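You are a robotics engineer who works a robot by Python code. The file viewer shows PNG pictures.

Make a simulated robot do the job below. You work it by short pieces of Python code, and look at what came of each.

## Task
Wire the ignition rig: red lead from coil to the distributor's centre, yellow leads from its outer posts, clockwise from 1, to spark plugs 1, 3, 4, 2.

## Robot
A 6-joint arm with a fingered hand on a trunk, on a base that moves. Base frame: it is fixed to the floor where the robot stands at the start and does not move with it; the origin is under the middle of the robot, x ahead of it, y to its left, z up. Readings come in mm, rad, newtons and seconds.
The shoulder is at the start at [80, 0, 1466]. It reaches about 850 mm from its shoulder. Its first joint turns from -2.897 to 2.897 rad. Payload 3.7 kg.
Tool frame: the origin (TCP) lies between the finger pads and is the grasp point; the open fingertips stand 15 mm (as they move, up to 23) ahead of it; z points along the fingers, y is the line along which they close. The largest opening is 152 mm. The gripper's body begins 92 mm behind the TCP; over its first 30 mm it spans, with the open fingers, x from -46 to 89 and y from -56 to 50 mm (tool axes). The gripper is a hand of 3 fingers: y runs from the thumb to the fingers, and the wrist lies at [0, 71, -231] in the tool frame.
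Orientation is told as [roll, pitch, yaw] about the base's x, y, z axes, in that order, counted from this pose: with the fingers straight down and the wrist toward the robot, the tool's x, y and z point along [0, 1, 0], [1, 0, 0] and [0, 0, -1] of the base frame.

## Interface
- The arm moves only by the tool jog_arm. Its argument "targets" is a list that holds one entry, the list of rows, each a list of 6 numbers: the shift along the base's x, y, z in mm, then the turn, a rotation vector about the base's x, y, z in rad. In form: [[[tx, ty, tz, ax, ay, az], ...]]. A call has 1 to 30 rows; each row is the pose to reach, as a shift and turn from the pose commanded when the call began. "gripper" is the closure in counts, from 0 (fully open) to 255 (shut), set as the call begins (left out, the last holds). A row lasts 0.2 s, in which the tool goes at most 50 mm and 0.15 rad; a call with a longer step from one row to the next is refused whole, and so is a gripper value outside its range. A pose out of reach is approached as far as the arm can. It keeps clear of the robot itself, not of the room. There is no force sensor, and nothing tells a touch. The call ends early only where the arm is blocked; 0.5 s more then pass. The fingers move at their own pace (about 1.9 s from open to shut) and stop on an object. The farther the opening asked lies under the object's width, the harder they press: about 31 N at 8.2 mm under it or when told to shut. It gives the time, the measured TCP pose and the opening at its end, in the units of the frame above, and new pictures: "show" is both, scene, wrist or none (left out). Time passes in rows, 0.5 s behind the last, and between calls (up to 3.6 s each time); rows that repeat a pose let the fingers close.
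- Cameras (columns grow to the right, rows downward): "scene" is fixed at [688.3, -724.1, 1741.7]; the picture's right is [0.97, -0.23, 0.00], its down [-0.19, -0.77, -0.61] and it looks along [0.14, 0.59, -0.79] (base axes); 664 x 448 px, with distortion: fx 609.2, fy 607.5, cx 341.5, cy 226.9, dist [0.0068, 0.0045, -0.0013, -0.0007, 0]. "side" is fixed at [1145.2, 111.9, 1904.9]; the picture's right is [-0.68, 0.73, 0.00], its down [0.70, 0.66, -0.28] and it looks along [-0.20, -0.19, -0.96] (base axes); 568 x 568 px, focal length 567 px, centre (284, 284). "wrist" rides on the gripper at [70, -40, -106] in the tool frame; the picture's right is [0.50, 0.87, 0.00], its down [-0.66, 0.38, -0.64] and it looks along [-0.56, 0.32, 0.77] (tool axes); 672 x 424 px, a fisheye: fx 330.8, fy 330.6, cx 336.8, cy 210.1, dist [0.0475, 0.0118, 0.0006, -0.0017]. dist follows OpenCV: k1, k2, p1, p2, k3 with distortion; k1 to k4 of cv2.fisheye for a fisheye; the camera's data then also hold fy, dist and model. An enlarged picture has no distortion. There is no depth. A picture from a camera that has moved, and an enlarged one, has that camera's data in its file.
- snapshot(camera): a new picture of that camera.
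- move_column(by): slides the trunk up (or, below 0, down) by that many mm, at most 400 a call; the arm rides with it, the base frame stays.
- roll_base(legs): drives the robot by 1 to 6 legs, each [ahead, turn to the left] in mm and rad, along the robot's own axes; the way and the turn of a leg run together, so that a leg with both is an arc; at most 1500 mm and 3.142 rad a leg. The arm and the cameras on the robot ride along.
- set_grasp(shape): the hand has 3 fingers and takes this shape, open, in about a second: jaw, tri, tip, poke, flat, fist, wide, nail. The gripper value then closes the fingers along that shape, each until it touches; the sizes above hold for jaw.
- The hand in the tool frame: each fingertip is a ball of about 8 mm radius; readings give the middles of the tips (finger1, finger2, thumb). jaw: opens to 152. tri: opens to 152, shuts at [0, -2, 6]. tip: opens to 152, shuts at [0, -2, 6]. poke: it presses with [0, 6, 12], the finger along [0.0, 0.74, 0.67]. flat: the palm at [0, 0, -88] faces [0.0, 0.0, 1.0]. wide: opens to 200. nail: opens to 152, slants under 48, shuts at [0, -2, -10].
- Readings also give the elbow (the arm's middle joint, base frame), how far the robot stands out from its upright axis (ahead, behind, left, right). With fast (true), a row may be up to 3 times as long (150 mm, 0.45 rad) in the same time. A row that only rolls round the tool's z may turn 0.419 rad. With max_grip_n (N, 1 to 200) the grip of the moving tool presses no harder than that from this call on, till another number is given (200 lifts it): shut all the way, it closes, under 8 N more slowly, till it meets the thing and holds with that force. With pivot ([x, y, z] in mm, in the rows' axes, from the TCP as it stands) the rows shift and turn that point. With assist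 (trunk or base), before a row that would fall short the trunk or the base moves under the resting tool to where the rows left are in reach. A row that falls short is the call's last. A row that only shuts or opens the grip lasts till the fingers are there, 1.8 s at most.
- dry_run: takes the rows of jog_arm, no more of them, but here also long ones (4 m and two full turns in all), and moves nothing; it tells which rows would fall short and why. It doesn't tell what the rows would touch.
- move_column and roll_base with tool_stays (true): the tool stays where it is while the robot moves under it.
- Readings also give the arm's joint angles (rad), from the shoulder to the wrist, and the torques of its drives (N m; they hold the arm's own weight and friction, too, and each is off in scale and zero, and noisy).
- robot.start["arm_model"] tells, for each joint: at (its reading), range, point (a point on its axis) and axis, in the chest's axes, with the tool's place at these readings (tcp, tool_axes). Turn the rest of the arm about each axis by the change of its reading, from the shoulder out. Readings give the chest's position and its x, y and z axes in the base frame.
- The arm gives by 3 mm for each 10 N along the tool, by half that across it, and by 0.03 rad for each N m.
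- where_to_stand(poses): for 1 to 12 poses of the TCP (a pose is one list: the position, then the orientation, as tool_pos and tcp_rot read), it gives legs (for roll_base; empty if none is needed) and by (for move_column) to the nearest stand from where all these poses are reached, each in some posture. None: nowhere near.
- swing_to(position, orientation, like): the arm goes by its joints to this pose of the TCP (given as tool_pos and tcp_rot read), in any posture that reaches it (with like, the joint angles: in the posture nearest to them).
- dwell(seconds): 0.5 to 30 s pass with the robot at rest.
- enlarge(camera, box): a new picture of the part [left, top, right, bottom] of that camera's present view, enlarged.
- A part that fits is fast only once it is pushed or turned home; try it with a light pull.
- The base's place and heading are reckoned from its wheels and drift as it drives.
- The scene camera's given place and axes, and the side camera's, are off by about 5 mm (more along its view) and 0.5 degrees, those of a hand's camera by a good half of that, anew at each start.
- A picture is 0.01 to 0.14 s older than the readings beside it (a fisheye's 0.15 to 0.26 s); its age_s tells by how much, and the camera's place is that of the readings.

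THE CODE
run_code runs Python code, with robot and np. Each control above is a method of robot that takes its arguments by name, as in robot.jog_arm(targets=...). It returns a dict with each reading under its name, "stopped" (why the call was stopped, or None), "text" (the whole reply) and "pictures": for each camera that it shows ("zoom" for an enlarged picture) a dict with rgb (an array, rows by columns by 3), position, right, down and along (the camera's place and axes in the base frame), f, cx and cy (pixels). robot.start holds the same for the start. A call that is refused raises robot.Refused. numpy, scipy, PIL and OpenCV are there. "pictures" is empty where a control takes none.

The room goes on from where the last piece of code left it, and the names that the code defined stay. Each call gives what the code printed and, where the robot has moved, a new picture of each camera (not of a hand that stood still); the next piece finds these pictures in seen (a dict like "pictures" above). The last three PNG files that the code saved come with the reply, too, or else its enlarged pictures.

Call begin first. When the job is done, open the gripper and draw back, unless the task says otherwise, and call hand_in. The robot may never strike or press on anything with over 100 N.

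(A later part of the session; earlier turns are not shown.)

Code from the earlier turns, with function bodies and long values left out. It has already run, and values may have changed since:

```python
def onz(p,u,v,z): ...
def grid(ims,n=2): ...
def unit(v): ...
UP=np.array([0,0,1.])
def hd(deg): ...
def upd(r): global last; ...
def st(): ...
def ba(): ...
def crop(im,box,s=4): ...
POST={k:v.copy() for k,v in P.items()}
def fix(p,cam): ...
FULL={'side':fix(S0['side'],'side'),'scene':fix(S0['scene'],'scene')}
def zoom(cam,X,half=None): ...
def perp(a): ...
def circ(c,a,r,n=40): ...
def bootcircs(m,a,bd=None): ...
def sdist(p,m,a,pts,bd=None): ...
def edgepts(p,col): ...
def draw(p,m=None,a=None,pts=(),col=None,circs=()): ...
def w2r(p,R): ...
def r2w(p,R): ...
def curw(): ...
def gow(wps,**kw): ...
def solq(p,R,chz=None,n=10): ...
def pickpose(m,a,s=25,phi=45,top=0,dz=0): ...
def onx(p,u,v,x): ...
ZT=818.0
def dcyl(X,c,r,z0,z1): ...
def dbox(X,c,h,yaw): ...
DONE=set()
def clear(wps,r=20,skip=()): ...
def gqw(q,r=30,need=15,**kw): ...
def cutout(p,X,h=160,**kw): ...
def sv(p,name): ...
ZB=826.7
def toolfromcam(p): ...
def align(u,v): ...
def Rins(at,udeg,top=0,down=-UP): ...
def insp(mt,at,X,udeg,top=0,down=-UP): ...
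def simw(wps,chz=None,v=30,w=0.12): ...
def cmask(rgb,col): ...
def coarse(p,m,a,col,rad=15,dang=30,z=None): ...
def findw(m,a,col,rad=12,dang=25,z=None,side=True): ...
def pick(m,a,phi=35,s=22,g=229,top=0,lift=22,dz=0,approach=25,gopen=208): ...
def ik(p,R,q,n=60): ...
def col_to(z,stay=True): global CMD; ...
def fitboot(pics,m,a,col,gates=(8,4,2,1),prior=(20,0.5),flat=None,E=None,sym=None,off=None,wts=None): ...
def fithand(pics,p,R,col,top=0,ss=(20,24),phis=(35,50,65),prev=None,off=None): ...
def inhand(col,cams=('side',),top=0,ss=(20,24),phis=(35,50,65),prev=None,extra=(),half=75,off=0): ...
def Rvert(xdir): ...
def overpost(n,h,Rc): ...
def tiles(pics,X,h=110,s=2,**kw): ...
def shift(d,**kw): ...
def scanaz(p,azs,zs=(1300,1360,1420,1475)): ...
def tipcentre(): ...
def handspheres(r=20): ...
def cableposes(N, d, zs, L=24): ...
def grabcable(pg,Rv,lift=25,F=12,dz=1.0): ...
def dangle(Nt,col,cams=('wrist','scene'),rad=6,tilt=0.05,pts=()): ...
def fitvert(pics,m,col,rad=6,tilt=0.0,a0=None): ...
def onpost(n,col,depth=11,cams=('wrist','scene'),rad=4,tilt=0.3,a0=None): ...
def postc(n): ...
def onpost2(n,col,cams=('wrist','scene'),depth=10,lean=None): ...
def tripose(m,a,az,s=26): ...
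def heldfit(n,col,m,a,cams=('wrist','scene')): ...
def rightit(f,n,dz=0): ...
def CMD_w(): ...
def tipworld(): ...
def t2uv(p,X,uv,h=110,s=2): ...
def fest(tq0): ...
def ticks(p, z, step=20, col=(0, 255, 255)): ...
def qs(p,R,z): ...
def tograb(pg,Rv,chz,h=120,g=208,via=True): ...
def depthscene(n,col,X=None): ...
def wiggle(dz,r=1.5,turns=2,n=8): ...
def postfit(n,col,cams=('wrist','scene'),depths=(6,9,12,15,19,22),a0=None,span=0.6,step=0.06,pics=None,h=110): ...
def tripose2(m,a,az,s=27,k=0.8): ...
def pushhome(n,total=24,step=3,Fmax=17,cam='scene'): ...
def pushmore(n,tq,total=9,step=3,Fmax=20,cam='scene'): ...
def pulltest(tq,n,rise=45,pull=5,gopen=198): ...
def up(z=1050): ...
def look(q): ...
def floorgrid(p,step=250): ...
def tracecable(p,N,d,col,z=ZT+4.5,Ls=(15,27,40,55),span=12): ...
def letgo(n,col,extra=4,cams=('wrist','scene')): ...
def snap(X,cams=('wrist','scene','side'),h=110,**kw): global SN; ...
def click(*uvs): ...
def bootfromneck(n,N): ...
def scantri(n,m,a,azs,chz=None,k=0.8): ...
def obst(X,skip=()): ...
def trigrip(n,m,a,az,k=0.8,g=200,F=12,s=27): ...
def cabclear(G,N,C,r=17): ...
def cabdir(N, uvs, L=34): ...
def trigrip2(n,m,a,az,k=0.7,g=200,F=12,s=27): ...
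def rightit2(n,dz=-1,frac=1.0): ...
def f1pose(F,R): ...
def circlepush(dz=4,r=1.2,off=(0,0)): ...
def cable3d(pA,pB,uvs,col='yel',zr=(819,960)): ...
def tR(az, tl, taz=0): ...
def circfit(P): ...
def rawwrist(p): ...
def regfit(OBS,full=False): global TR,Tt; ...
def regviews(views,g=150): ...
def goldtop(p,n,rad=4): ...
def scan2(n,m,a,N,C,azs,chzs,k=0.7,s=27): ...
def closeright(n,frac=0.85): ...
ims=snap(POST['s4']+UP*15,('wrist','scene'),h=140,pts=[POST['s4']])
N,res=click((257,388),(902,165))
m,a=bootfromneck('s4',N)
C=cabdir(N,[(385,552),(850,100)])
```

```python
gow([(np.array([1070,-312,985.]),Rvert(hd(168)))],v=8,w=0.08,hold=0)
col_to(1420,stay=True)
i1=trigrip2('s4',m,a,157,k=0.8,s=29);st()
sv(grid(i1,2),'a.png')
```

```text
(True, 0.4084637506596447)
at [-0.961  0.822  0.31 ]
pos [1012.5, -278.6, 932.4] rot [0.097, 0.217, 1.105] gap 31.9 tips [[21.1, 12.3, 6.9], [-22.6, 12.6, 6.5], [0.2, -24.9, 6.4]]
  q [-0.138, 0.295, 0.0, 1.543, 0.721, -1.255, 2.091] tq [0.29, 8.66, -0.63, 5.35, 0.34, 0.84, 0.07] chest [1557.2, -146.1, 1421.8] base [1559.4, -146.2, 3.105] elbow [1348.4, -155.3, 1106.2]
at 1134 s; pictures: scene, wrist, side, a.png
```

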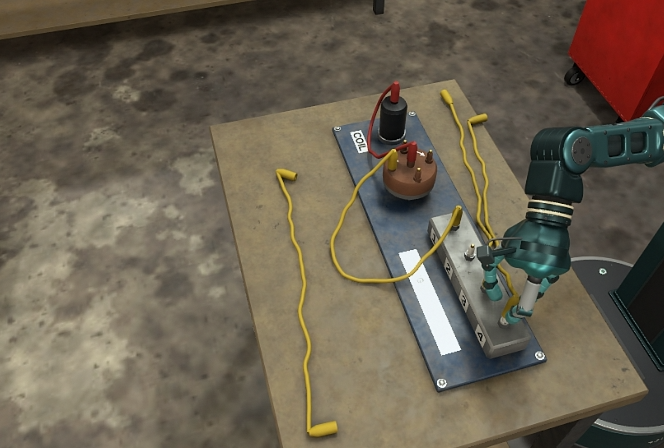

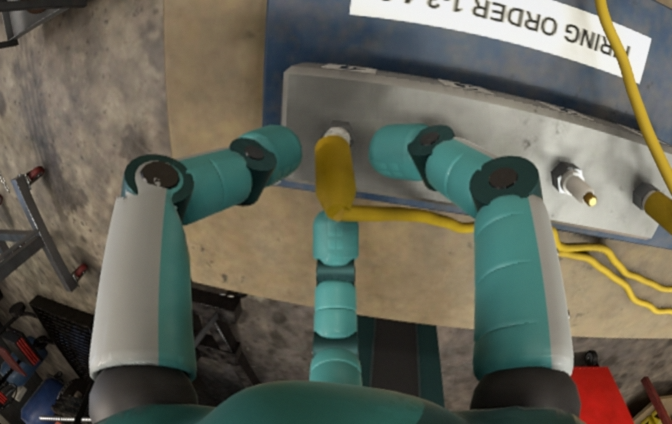

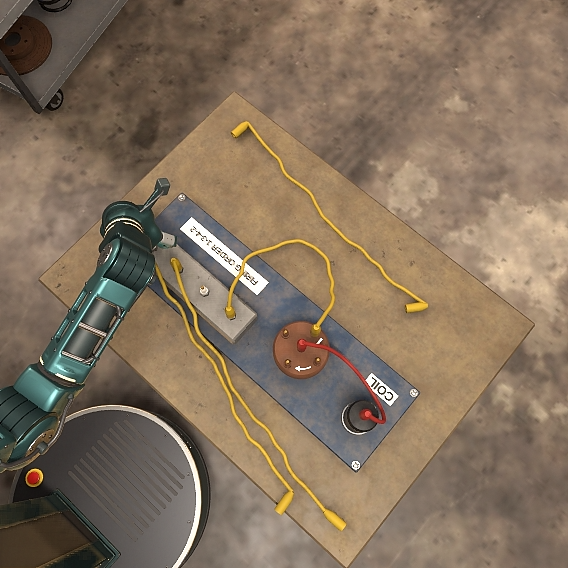

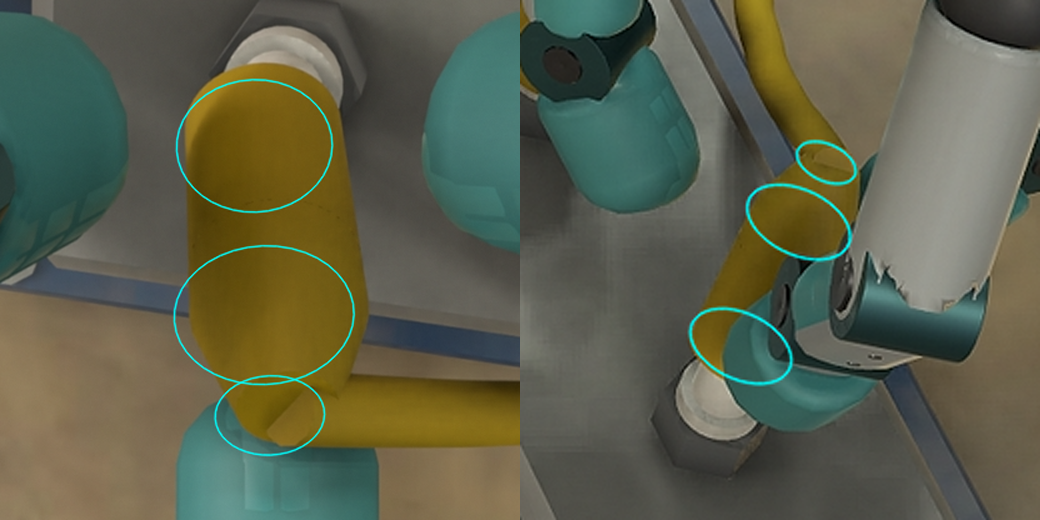

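```python
sv(grid(closeright('s4',frac=0.8),2),'a.png')
```

```text
[[13.4, 6.6, 5.3], [-12.7, 6.3, 5.4], [0.3, -14.2, 5.3]] [0.421 0.249 0.   ] 14.449367858749001 [ 5.109  7.466 21.828]
tilt 19.0 end tool z [-0.025  0.047 -0.999] (True, 0.6264606512563671) [(30.1, 's3'), (31.6, 'block'), (75.6, 'plate')]
(array([0.615, 0.711, 0.   ]), np.float64(14.440150570837739)) [-0.437  2.051 21.719]
at 1143 s; pictures: scene, wrist, side, a.png
```

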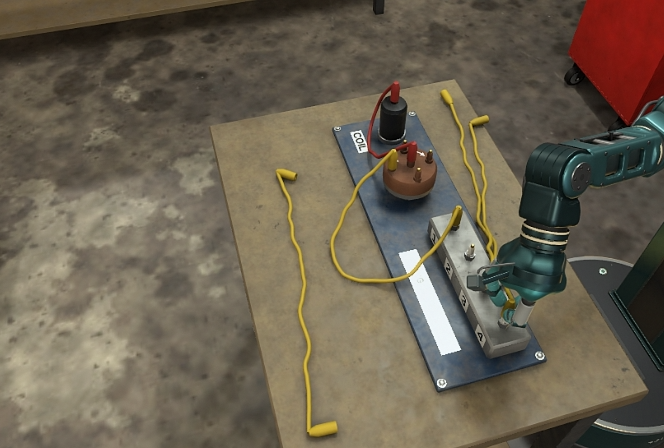

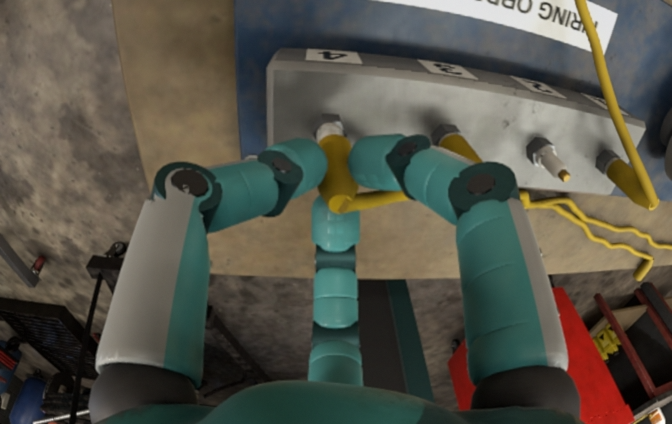

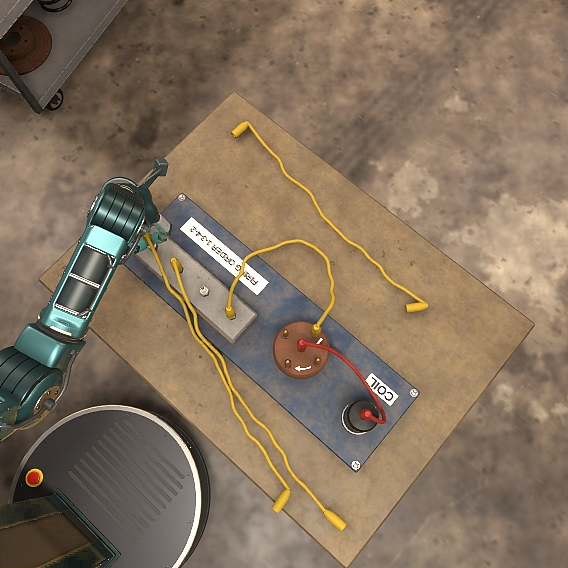

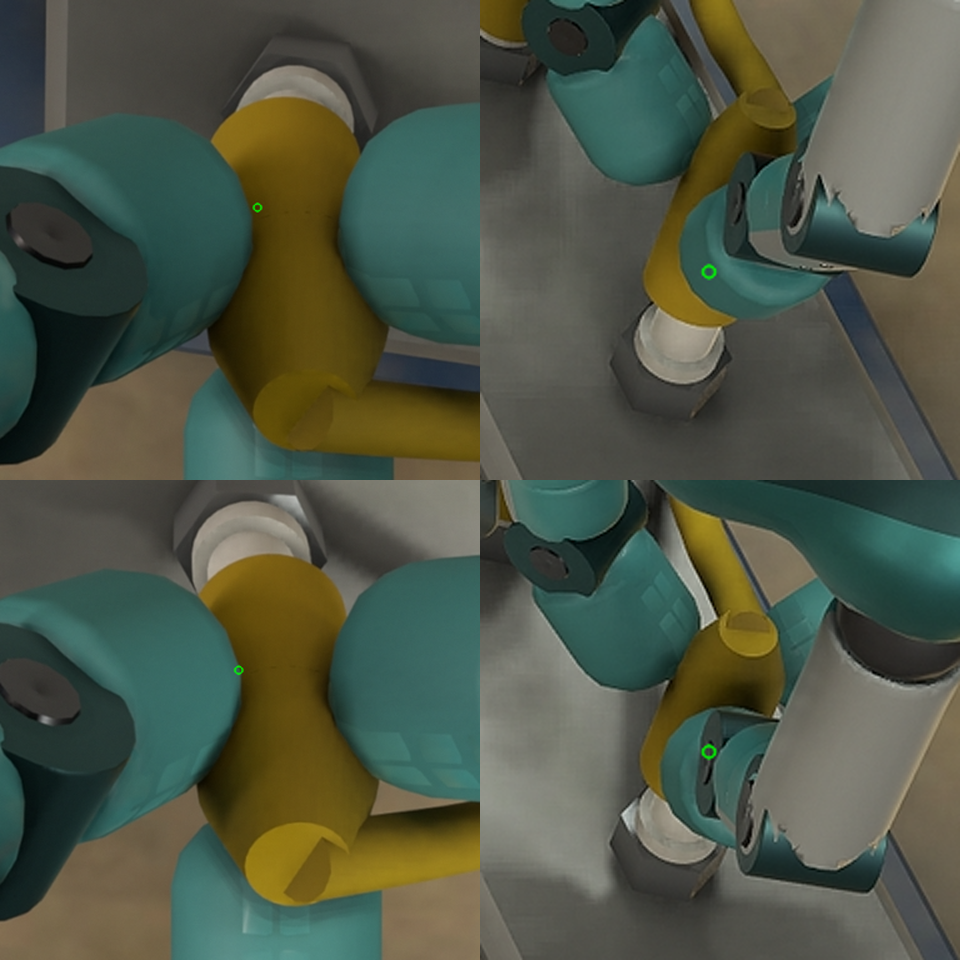

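```python
shift([0.3,-3.0,0],v=1,hold=2);print(tipworld()[0]-POST['s4'])
ims,tq=pushhome('s4',total=9,Fmax=15,cam='scene')
shift([0,0,0],gripper=240,max_grip_n=16,hold=3);print(tipcentre(),tipworld()[0]-POST['s4'])
ims+=pushmore('s4',tq,total=18,Fmax=14.5)
print(tipworld()[0]-POST['s4'])
sv(grid(ims,5),'a.png')
```

```text
[-0.615 -2.008 21.469]
cmd -2.9 act -1.9 F 0.1 off 0.8 r 14.4
cmd -5.9 act -3.3 F 2.2 off 0.6 r 14.1
cmd -8.9 act -6.5 F 3.0 off 0.6 r 14.1
(array([0.357, 1.751, 0.   ]), np.float64(13.577579490589734)) [ 0.415 -2.734 15.51 ]
cmd -4.9 act -1.5 F 3.5 off 1.8 r 13.6
cmd -7.9 act -2.9 F 6.5 off 1.8 r 13.6
cmd -10.9 act -4.4 F 8.1 off 1.8 r 13.6
cmd -13.9 act -3.9 F 9.2 off 1.8 r 13.6
cmd -16.9 act -5.1 F 12.9 off 1.8 r 13.6
cmd -19.9 act -6.0 F 15.2 off 1.8 r 13.6
stop
[ 0.412 -0.145  9.495]
at 1157 s; pictures: scene, wrist, side, a.png
```

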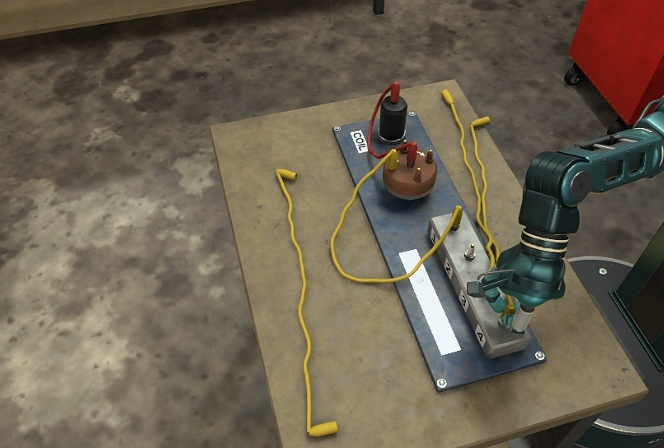

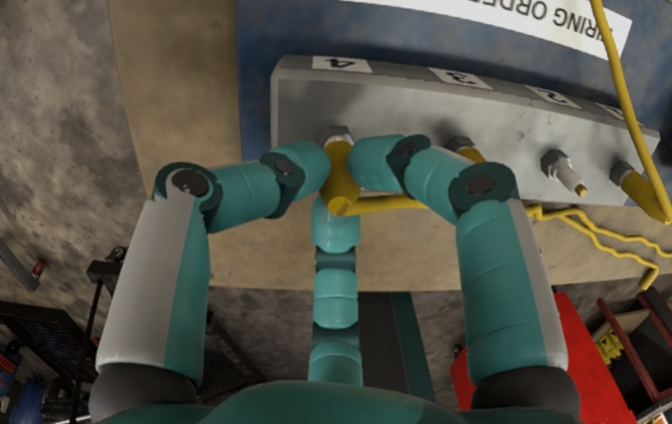

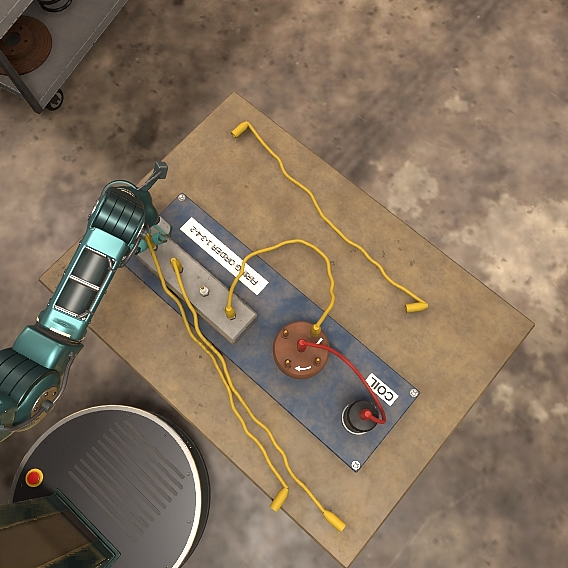

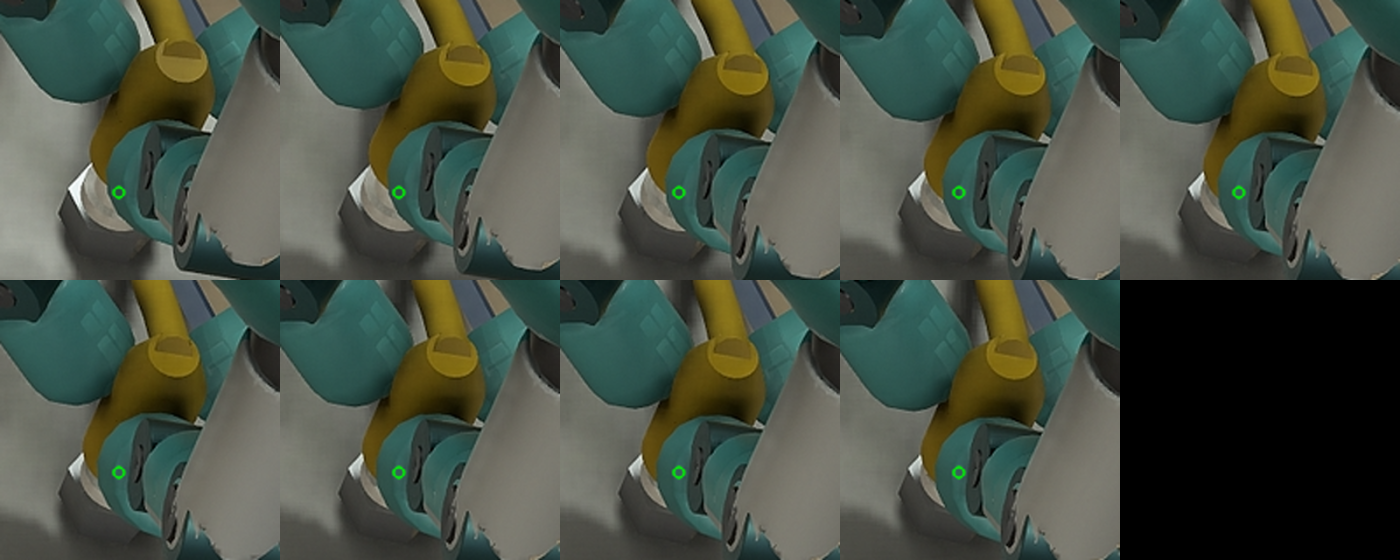

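```python
ims=pushmore('s4',tq,total=6,Fmax=21)
print(tipworld()[0]-POST['s4'])
sv(grid(ims+snap(POST['s4'],('wrist',),h=80),5),'a.png')
```

```text
cmd -16.9 act -3.2 F 13.8 off 1.6 r 13.6
cmd -19.9 act -4.4 F 16.4 off 2.7 r 12.8
[0.065 0.284 5.978]
at 1159 s; pictures: scene, wrist, side, a.png
```

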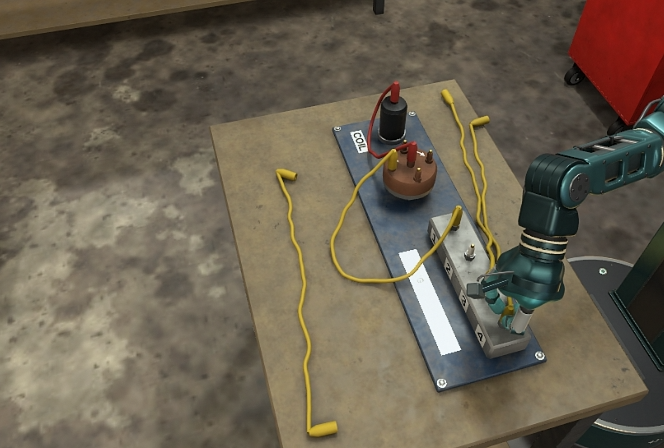

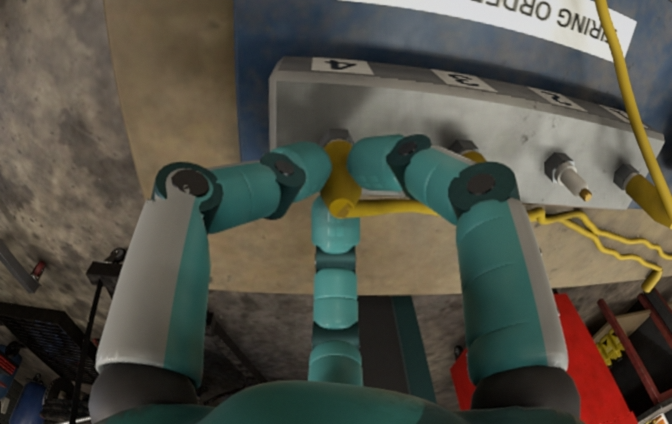

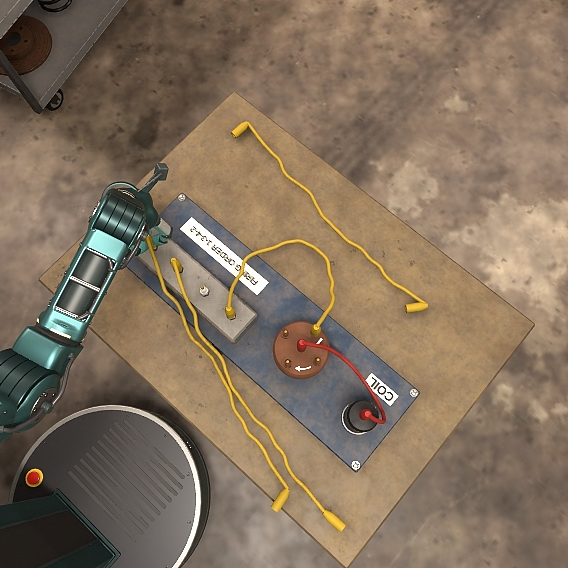

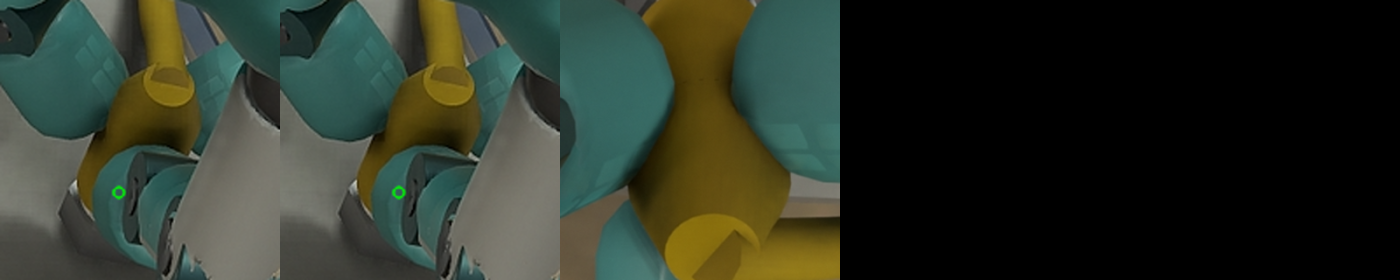

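```python
pulltest(tq,'s4',gopen=200,rise=50);shift([25,25,20],v=8,hold=2)
d,dx,im=depthscene('s4','yel');print(d,dx)
if d>=21: DONE.add('s4')
i2=snap(POST['s4'],('wrist','scene'),h=110)
sv(grid([im]+i2,3),'a.png');print(DONE)
```

```text
neutral F 1.9 pull F -5.8 rose 1.3
21.0 0
{'c', 's4', 's1', 's3', 'p1', 'coil'}
at 1169 s; pictures: scene, wrist, side, a.png
```

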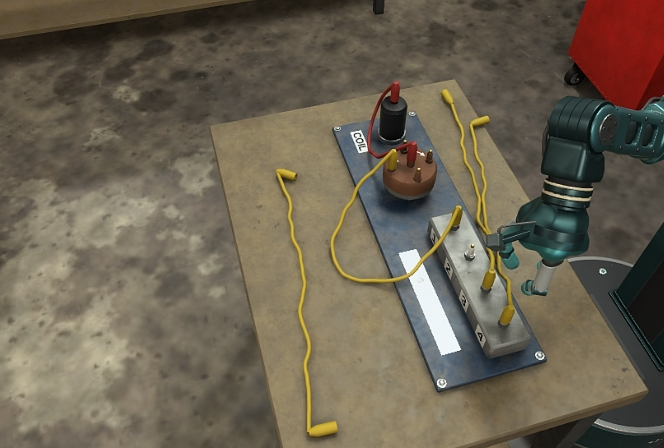

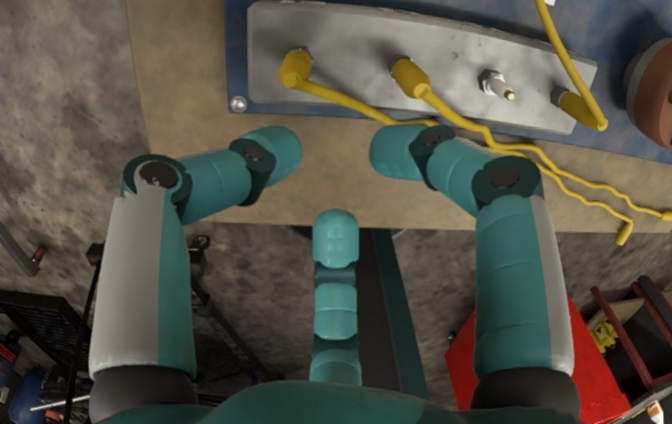

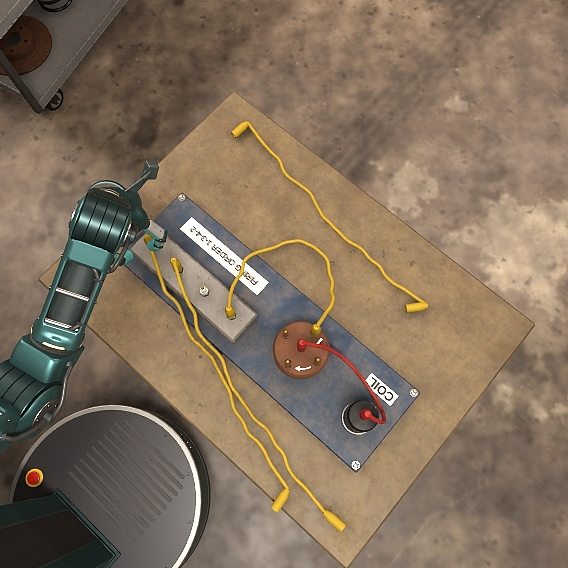

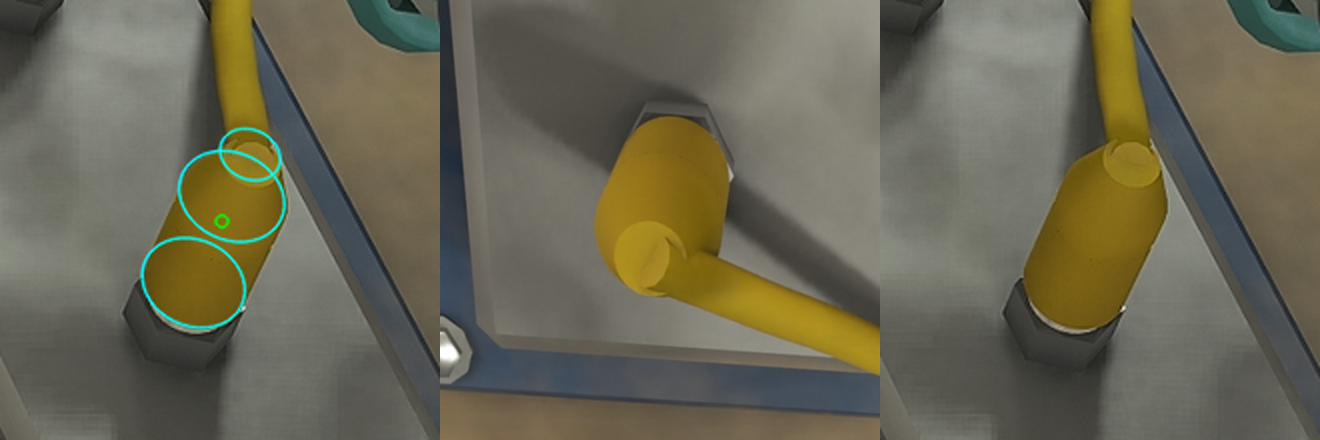

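```python
pa=fix(robot.enlarge(camera='side',box=[140,230,300,390])['pictures']['zoom'],'side')
pb=fix(robot.enlarge(camera='side',box=[195,370,365,540])['pictures']['zoom'],'side')
pc=fix(robot.enlarge(camera='scene',box=[420,170,560,290])['pictures']['zoom'],'scene')
sv(np.hstack([pa['rgb'],pb['rgb']]),'a.png');sv(pc['rgb'],'b.png')
```

```text
at 1169 s; pictures: a.png, b.png
```

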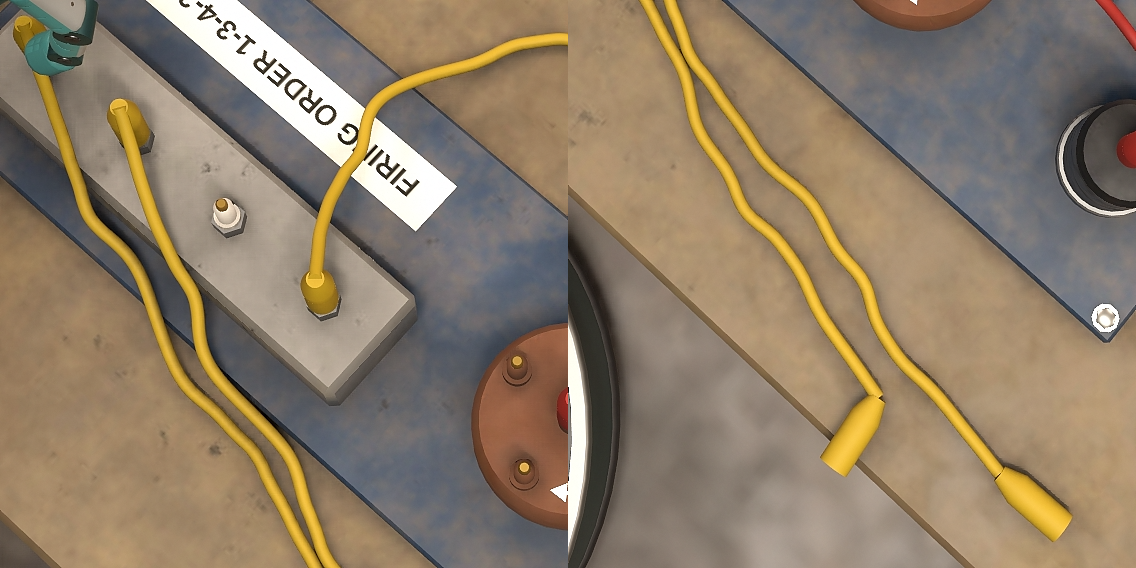

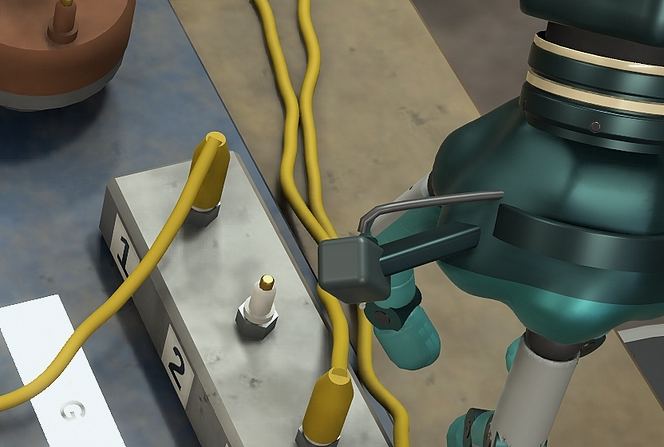

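```python
X=onz(FULL['side'],325,512,ZB);ims=snap(X,('scene','side'),h=150)
m0=onz(FULL['side'],343,528,ZB);a0=unit(m0-X)
s_,m1,a1=coarse(SN[0][1],m0,a0,'yel',9,20);f=fitboot(SN[0],m1,a1,'yel',prior=(20,.5),flat=ZB+0.5,gates=(4,2,1,.6));print(f)
N=f[0]-f[1]*42
tr=tracecable(SN[0][1],N,hd(265),'yel',z=824.5,Ls=(12,24,41,52));print(N,tr)
sv(np.hstack(tiles(SN[0],X,h=150,m=f[0],a=f[1],pts=list(tr))),'a.png')
d=unit(tr[3]-tr[1]);pt=tr[3]
pg,Rv=cableposes(pt,d,ZT,L=0)[0];print(pg,np.degrees(np.arctan2(Rv[1,0],Rv[0,0]))%360)
print([(z,qs(pg,Rv,z),qs(pg+UP*60,Rv,z)) for z in (1380,1420,1460)])
for az in (150,160):
    R_=tR(az,0.35,az);P=POST['p2']+UP*33-R_@np.array([39,-8,12.])
    print('place',az,P.round(),clear([(P,R_)],20),[(z,qs(P,R_,z),qs(P+UP*45,R_,z)) for z in (1380,1420,1460)])
```

```text
(array([1179.618,  278.044,  826.146]), array([-0.068,  0.998,  0.008]), ([75, 149], 272, array([], dtype=float64)))
[1182.49   236.143  825.824] [[1182.49   236.143  824.5  ]
 [1181.195  224.211  824.5  ]
 [1179.901  212.281  824.5  ]
 [1177.818  195.407  824.5  ]
 [1176.719  184.459  824.5  ]]
[1179.804  195.174  833.   ] 83.31259367739881
[(1380, [(0.75, 2.25)], [(0.64, 2.37)]), (1420, [(0.85, 2.16)], [(0.71, 2.29)]), (1460, [(0.72, 2.01)], [(0.79, 2.21)])]
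place 150 [1044.   38.  960.] [(8.9, 'c'), (17.0, 'p3'), (29.9, 'p2')] [(1380, [(0.33, 1.65)], [(0.22, 1.75)]), (1420, [(0.43, 1.56)], [(0.32, 1.66)]), (1460, [(0.54, 1.47)], [(0.42, 1.58)])]
place 160 [1046.   45.  960.] [(15.1, 'c'), (16.8, 'p3'), (29.9, 'p2')] [(1380, [(0.22, 1.48)], [(0.12, 1.59)]), (1420, [(0.32, 1.39)], [(0.21, 1.49)]), (1460, [(0.42, 1.29)], [(0.31, 1.4)])]
at 1169 s; pictures: a.png
```

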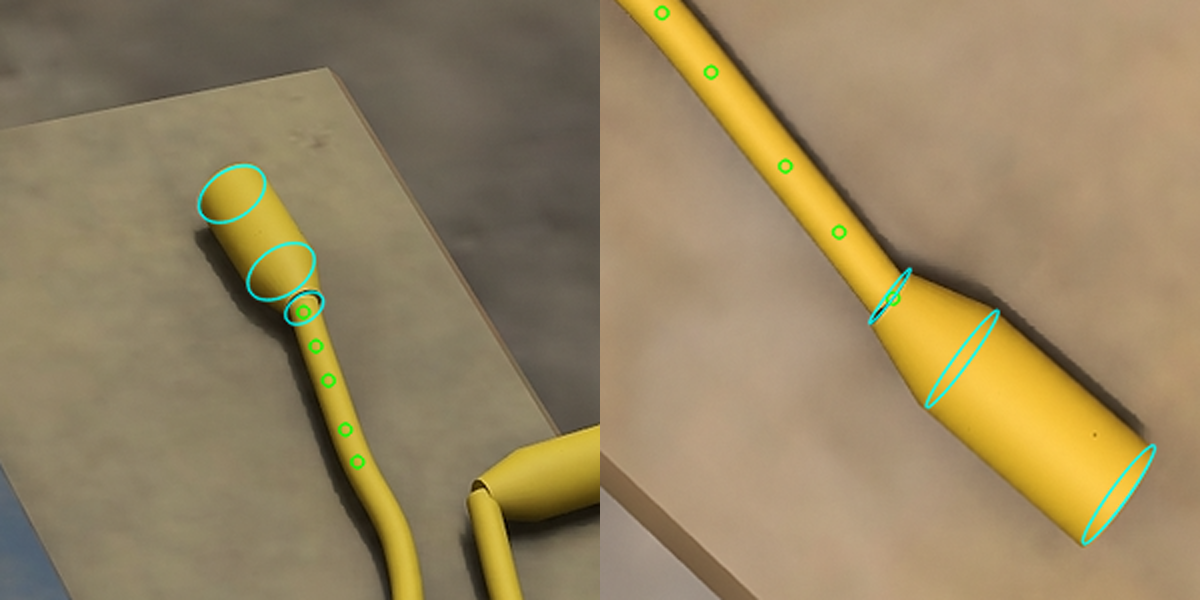

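```python
wp=[(np.array([1120,-220,1010.]),Rvert(hd(150))),(np.array([1165,50,1000.]),Rvert(hd(110))),(pg+UP*100,Rv),(pg+UP*34,Rv)]
print(simw(wp))
gow(wp,v=22,hold=3,gripper=213);st()
pw=zoom('wrist',pt+np.array([0,15,0]))
tr2=tracecable(pw,N,hd(264),'yel',z=824.5,Ls=(12,24,36));print(tr2,curw()[0]-pg)
sv(draw(pw,pts=list(tr2)+[N]),'a.png')
```

```text
((True, 0.20285481840730757, array([ 0.944,  0.419,  0.   ,  1.182,  0.531, -1.129,  2.234])), [(34.0, 'table'), (53.7, 's3'), (56.8, 's4')])
pos [1168.0, 229.5, 868.5] rot [0.0, 0.001, -0.181] gap 25.1 tips [[18.7, 10.4, 6.6], [-18.5, 9.3, 6.6], [0.0, -21.2, 6.0]]
  q [0.948, 0.419, 0.0, 1.189, 0.534, -1.138, 2.229] tq [0.03, 9.91, -0.63, 5.23, 0.17, 0.64, 0.04] chest [1558.7, -146.9, 1423.0] base [1559.4, -146.2, 3.105] elbow [1384.0, -1.6, 1121.0]
[[1182.49   236.143  824.5  ]
 [1182.355  224.092  824.5  ]
 [1180.97   212.106  824.5  ]
 [1179.468  200.2    824.5  ]] [-0.356  0.009 34.674]
at 1176 s; pictures: scene, wrist, side, a.png
```

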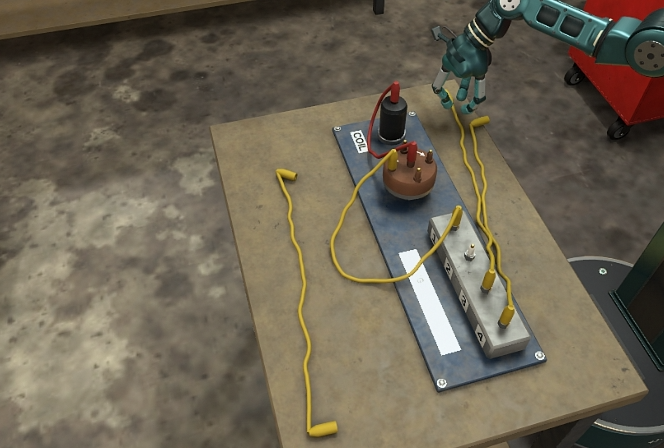

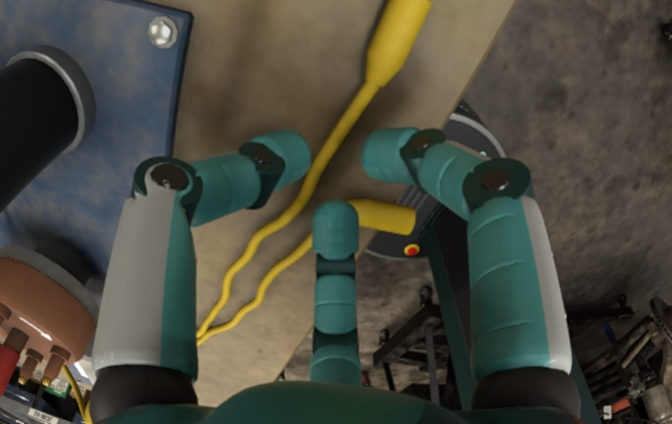

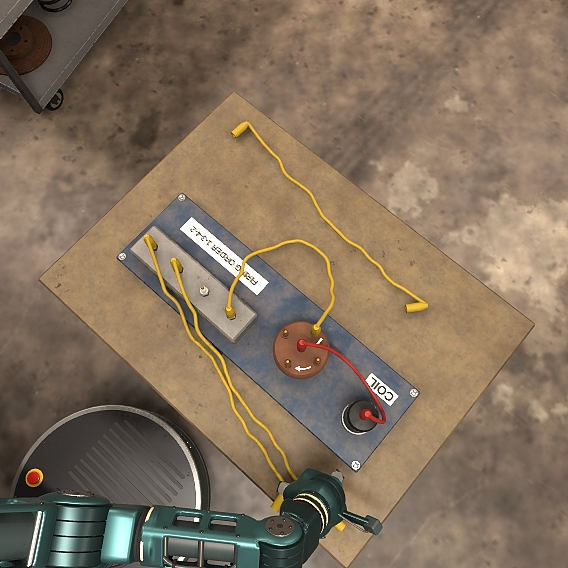

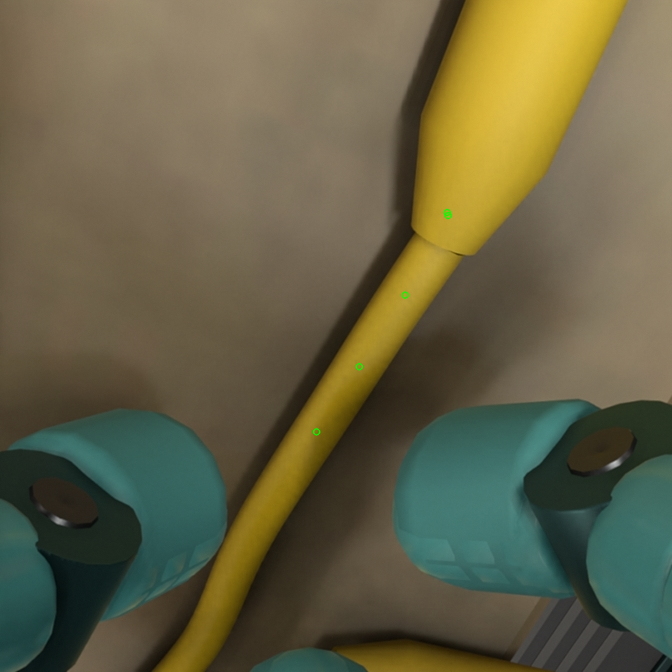

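```python
Nw=onz(pw,440,242,827);print(Nw)
pg=pg+np.array([0.5,Nw[1]-N[1],0])
grabcable(pg,Rv,lift=14,dz=1.5)
gow([(pg+np.array([0,-15,80]),Rv)],v=8,hold=3,usecmd=True);upd(robot.dwell(seconds=2));st()
p,R=curw()
ims=snap(p+R@np.array([38,-8,25]),('wrist','scene'),h=150)
sv(grid(ims,2),'a.png')
```

```text
[1182.911  232.991  827.   ]
pos [1168.5, 226.6, 835.2] rot [0.0, 0.001, -0.181] gap 25.1 tips [[18.7, 10.4, 6.6], [-18.5, 9.3, 6.6], [0.0, -21.2, 6.0]]
  q [0.942, 0.429, 0.0, 1.047, 0.569, -1.025, 2.154] tq [0.08, 9.39, -0.67, 5.0, 0.15, 0.67, 0.09] chest [1558.9, -147.1, 1423.1] base [1559.4, -146.2, 3.105] elbow [1382.5, -0.9, 1125.1]
pos [1168.7, 226.5, 836.9] rot [-0.002, 0.003, -0.181] gap 1.9 tips [[10.7, 6.2, 6.7], [-11.0, 5.3, 6.4], [-0.2, -12.3, 7.9]]
  q [0.942, 0.429, 0.0, 1.051, 0.569, -1.028, 2.157] tq [0.14, 8.9, -0.72, 4.42, -0.03, 0.79, -0.07] chest [1559.1, -147.6, 1423.0] base [1559.4, -146.2, 3.105] elbow [1383.9, -2.2, 1126.7]
pos [1169.7, 227.2, 847.1] rot [0.0, 0.001, -0.181] gap 1.8 tips [[10.7, 6.2, 6.7], [-9.3, 6.7, 6.5], [-0.2, -12.3, 7.9]]
  q [0.944, 0.415, 0.0, 1.112, 0.553, -1.068, 2.185] tq [-0.05, 9.76, -0.62, 5.09, 0.18, 0.63, 0.12] chest [1558.7, -147.0, 1423.0] base [1559.4, -146.2, 3.105] elbow [1385.0, -2.1, 1125.7]
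pos [1168.1, 212.2, 913.3] rot [0.003, -0.007, -0.185] gap 1.8 tips [[10.7, 6.2, 6.7], [-9.3, 6.7, 6.5], [-0.2, -12.3, 7.9]]
  q [0.916, 0.374, 0.0, 1.436, 0.476, -1.306, 2.365] tq [-0.11, 9.64, -0.54, 5.16, 0.18, 0.76, 0.08] chest [1558.7, -147.0, 1423.0] base [1559.4, -146.2, 3.105] elbow [1388.3, -14.9, 1119.9]
at 1186 s; pictures: scene, wrist, side, a.png
```

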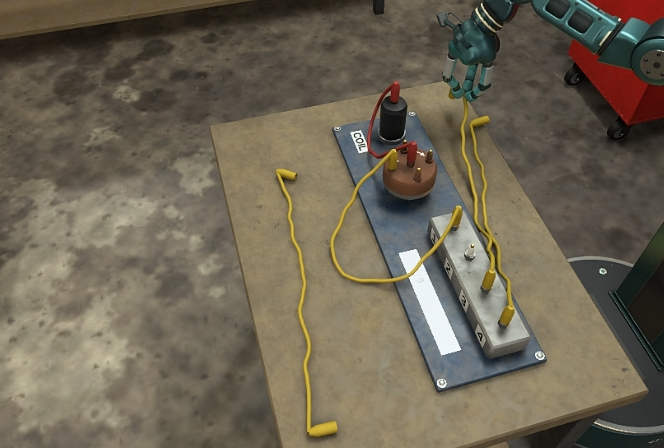

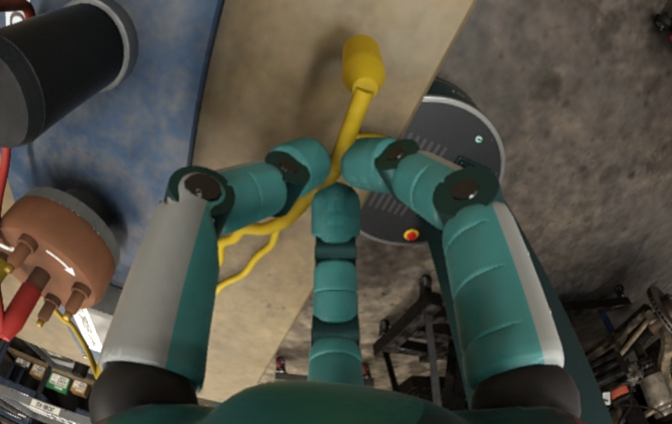

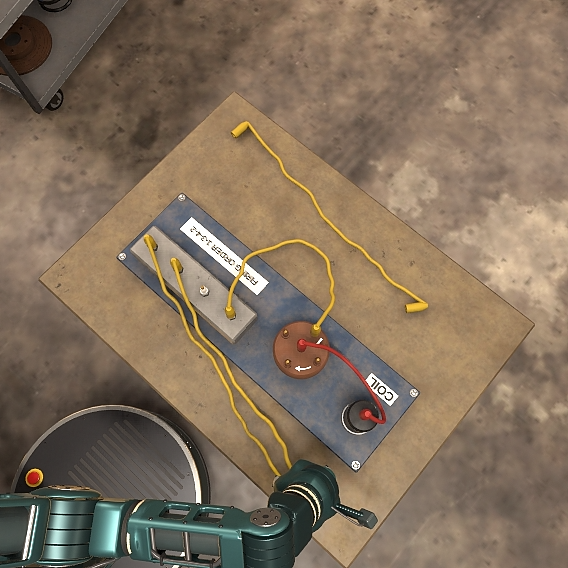

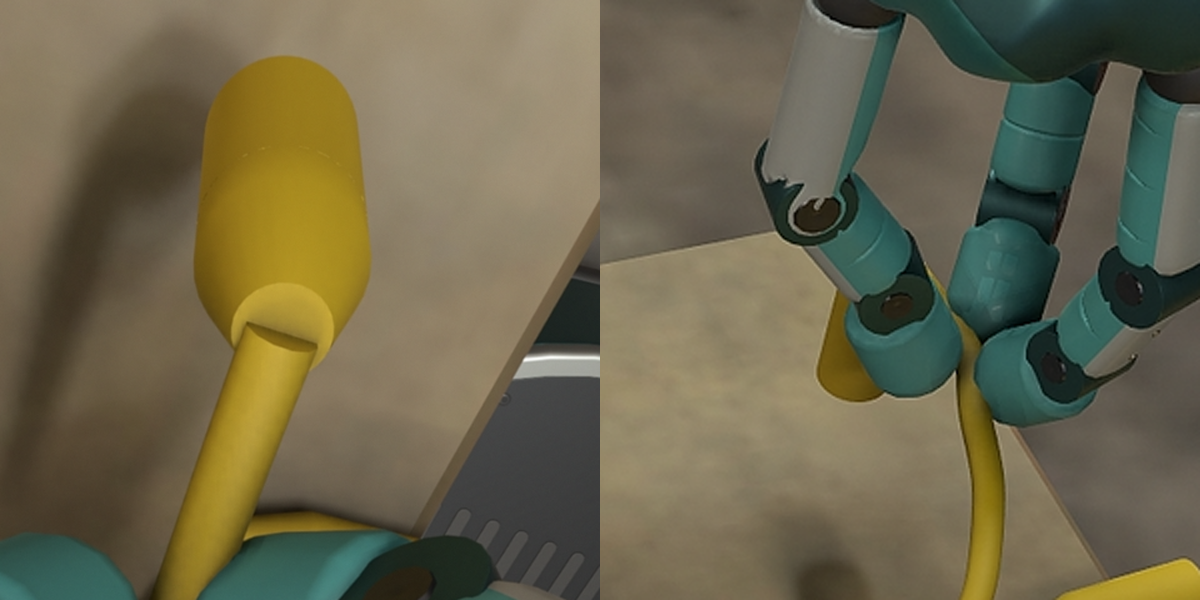

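```python
Nt=np.array([40,-9,9.])
Rc=tR(158,0.35,165)
H=overpost('p2',26,Rc);L_=overpost('p2',-12,Rc);print(H[0],L_[0])
wp=[(np.array([1190,170,1000.]),Rvert(hd(86))),(np.array([1255,135,1030.]),tR(90,0.15,130)),(np.array([1230,80,1030.]),tR(112,0.25,140))]
wp2=[(np.array([1135,55,1020.]),tR(138,0.35,155)),(H[0]+np.array([18,0,12]),tR(155,0.35,163)),H]
print(simw(wp+wp2+[L_]))
gow(wp,v=10,w=0.06,hold=2,usecmd=True)
a1=zoom('scene',np.array([1130,-80,860.]),half=130)['rgb']
gow(wp2,v=8,w=0.05,hold=2,usecmd=True);upd(robot.dwell(seconds=5));st()
a2=zoom('scene',np.array([1130,-80,860.]),half=130)['rgb']
ims=snap(POST['p2']+UP*40,h=130,pts=[POST['p2']])
sv(grid(ims,3),'a.png');sv(np.hstack([a1,a2]),'b.png')
```

```text
[1046.23    44.942  991.716] [1046.23    44.942  953.716]
((True, 0.222852747652051, array([ 0.623,  0.451,  0.   ,  1.393,  0.796, -1.649,  1.385])), [(12.6, 'p3'), (16.1, 'c'), (25.2, 'p2')])
pos [1025.2, 89.1, 991.0] rot [0.347, 0.04, 1.125] gap 1.9 tips [[10.7, 6.2, 6.7], [-9.3, 6.7, 6.5], [-0.2, -12.3, 7.9]]
  q [0.625, 0.471, 0.0, 1.504, 0.808, -1.745, 1.477] tq [-0.03, 10.33, -0.52, 4.84, 0.42, 0.6, 0.01] chest [1558.6, -147.0, 1423.0] base [1559.4, -146.2, 3.105] elbow [1332.8, -27.5, 1134.7]
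at 1206 s; pictures: scene, wrist, side, a.png, b.png
```

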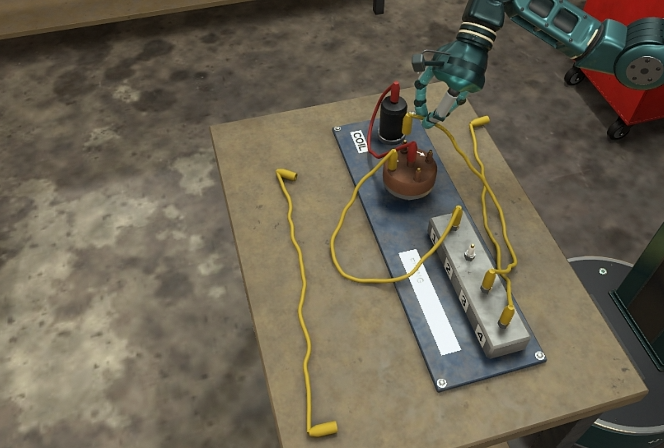

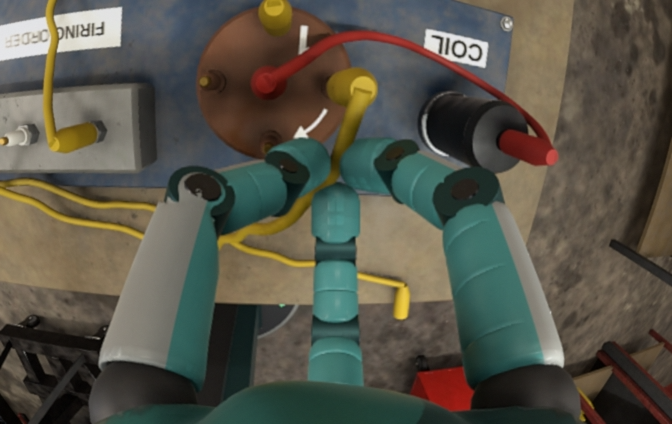

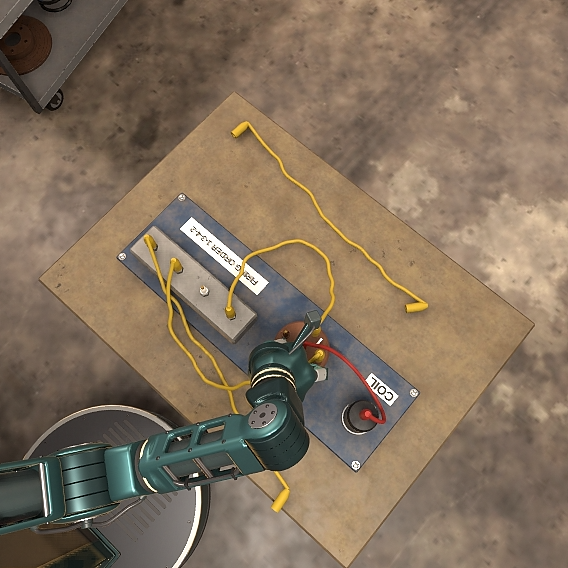

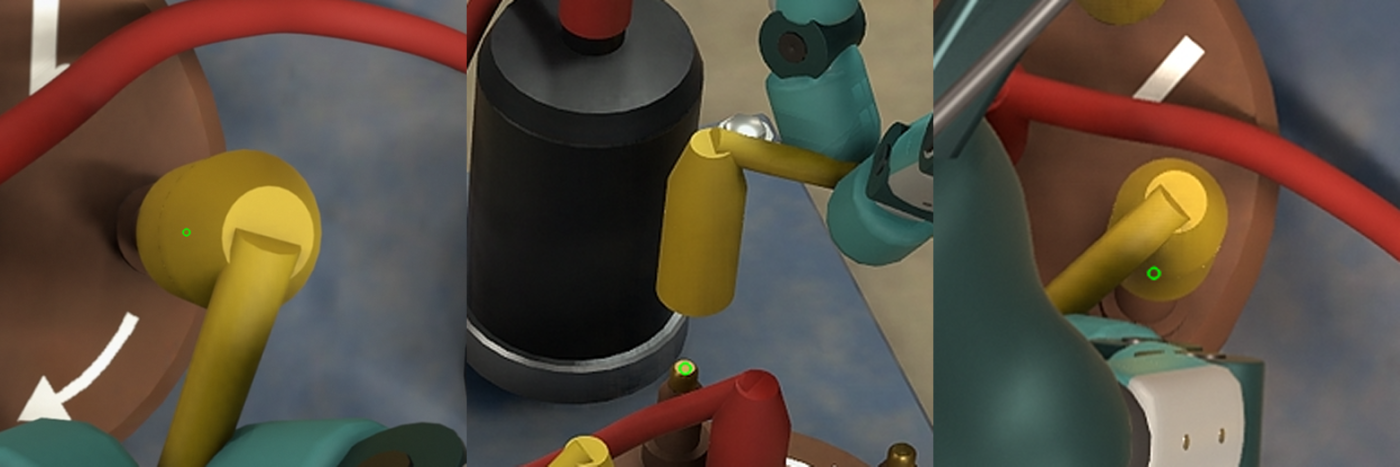

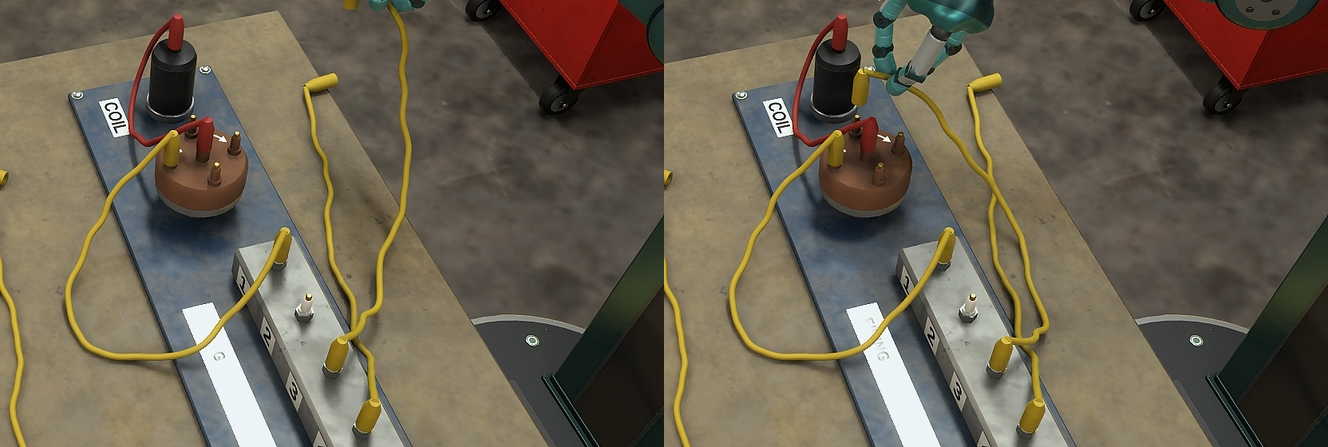

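```python
k=1560/1400
Nn,res=click((268*k,228*k),(710*k,143*k),(1175*k,201*k));p,R=curw();Nt=R.T@(Nn-p);print(Nn-POST['p2'],res,Nt)
Rc=tR(162,0.55,172)
H=overpost('p2',16,Rc);L_=overpost('p2',-12,Rc);print(H[0],L_[0],simw([H,L_]),clear([L_],12),clear([L_],20))
gow([H],v=3,w=0.03,hold=2,usecmd=True);upd(robot.dwell(seconds=4));st()
Nt1,N,f,ims=dangle(Nt,'yel',cams=('wrist','scene','side'),pts=[POST['p2']])
print(f[0]-POST['p2'])
sv(grid(ims,3),'a.png')
```

```text
[-0.533 -1.083 66.622] [0.6, 0.3, 0.4] [ 40.651 -10.41    9.609]
[1045.921   49.238  973.574] [1045.921   49.238  945.574] ((True, 0.31856904007791176, array([ 0.692,  0.364,  0.   ,  1.416,  0.92 , -1.579,  1.13 ])), [(8.4, 'p3'), (17.8, 'c'), (21.5, 'p2')]) [(10.6, 'p3'), (20.4, 'c'), (21.6, 'p2')] [(6.9, 'p3'), (15.3, 'c'), (21.9, 'p2')]
pos [1026.5, 93.6, 973.9] rot [0.541, 0.088, 1.212] gap 1.9 tips [[10.7, 6.2, 6.7], [-9.3, 6.7, 6.5], [-0.2, -12.3, 7.9]]
  q [0.693, 0.372, 0.0, 1.515, 0.92, -1.648, 1.213] tq [-0.08, 9.51, -0.21, 4.84, 0.54, 0.67, -0.05] chest [1558.7, -147.0, 1423.0] base [1559.4, -146.2, 3.105] elbow [1364.0, -40.5, 1118.5]
mouth [1006.805   52.401  944.455] axis [ 0.004  0.057 -0.998] inl [54, 70, 42] Nt [ 39.484 -11.763   8.496]
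[ 1.625  0.661 15.703]
at 1213 s; pictures: scene, wrist, side, a.png
```

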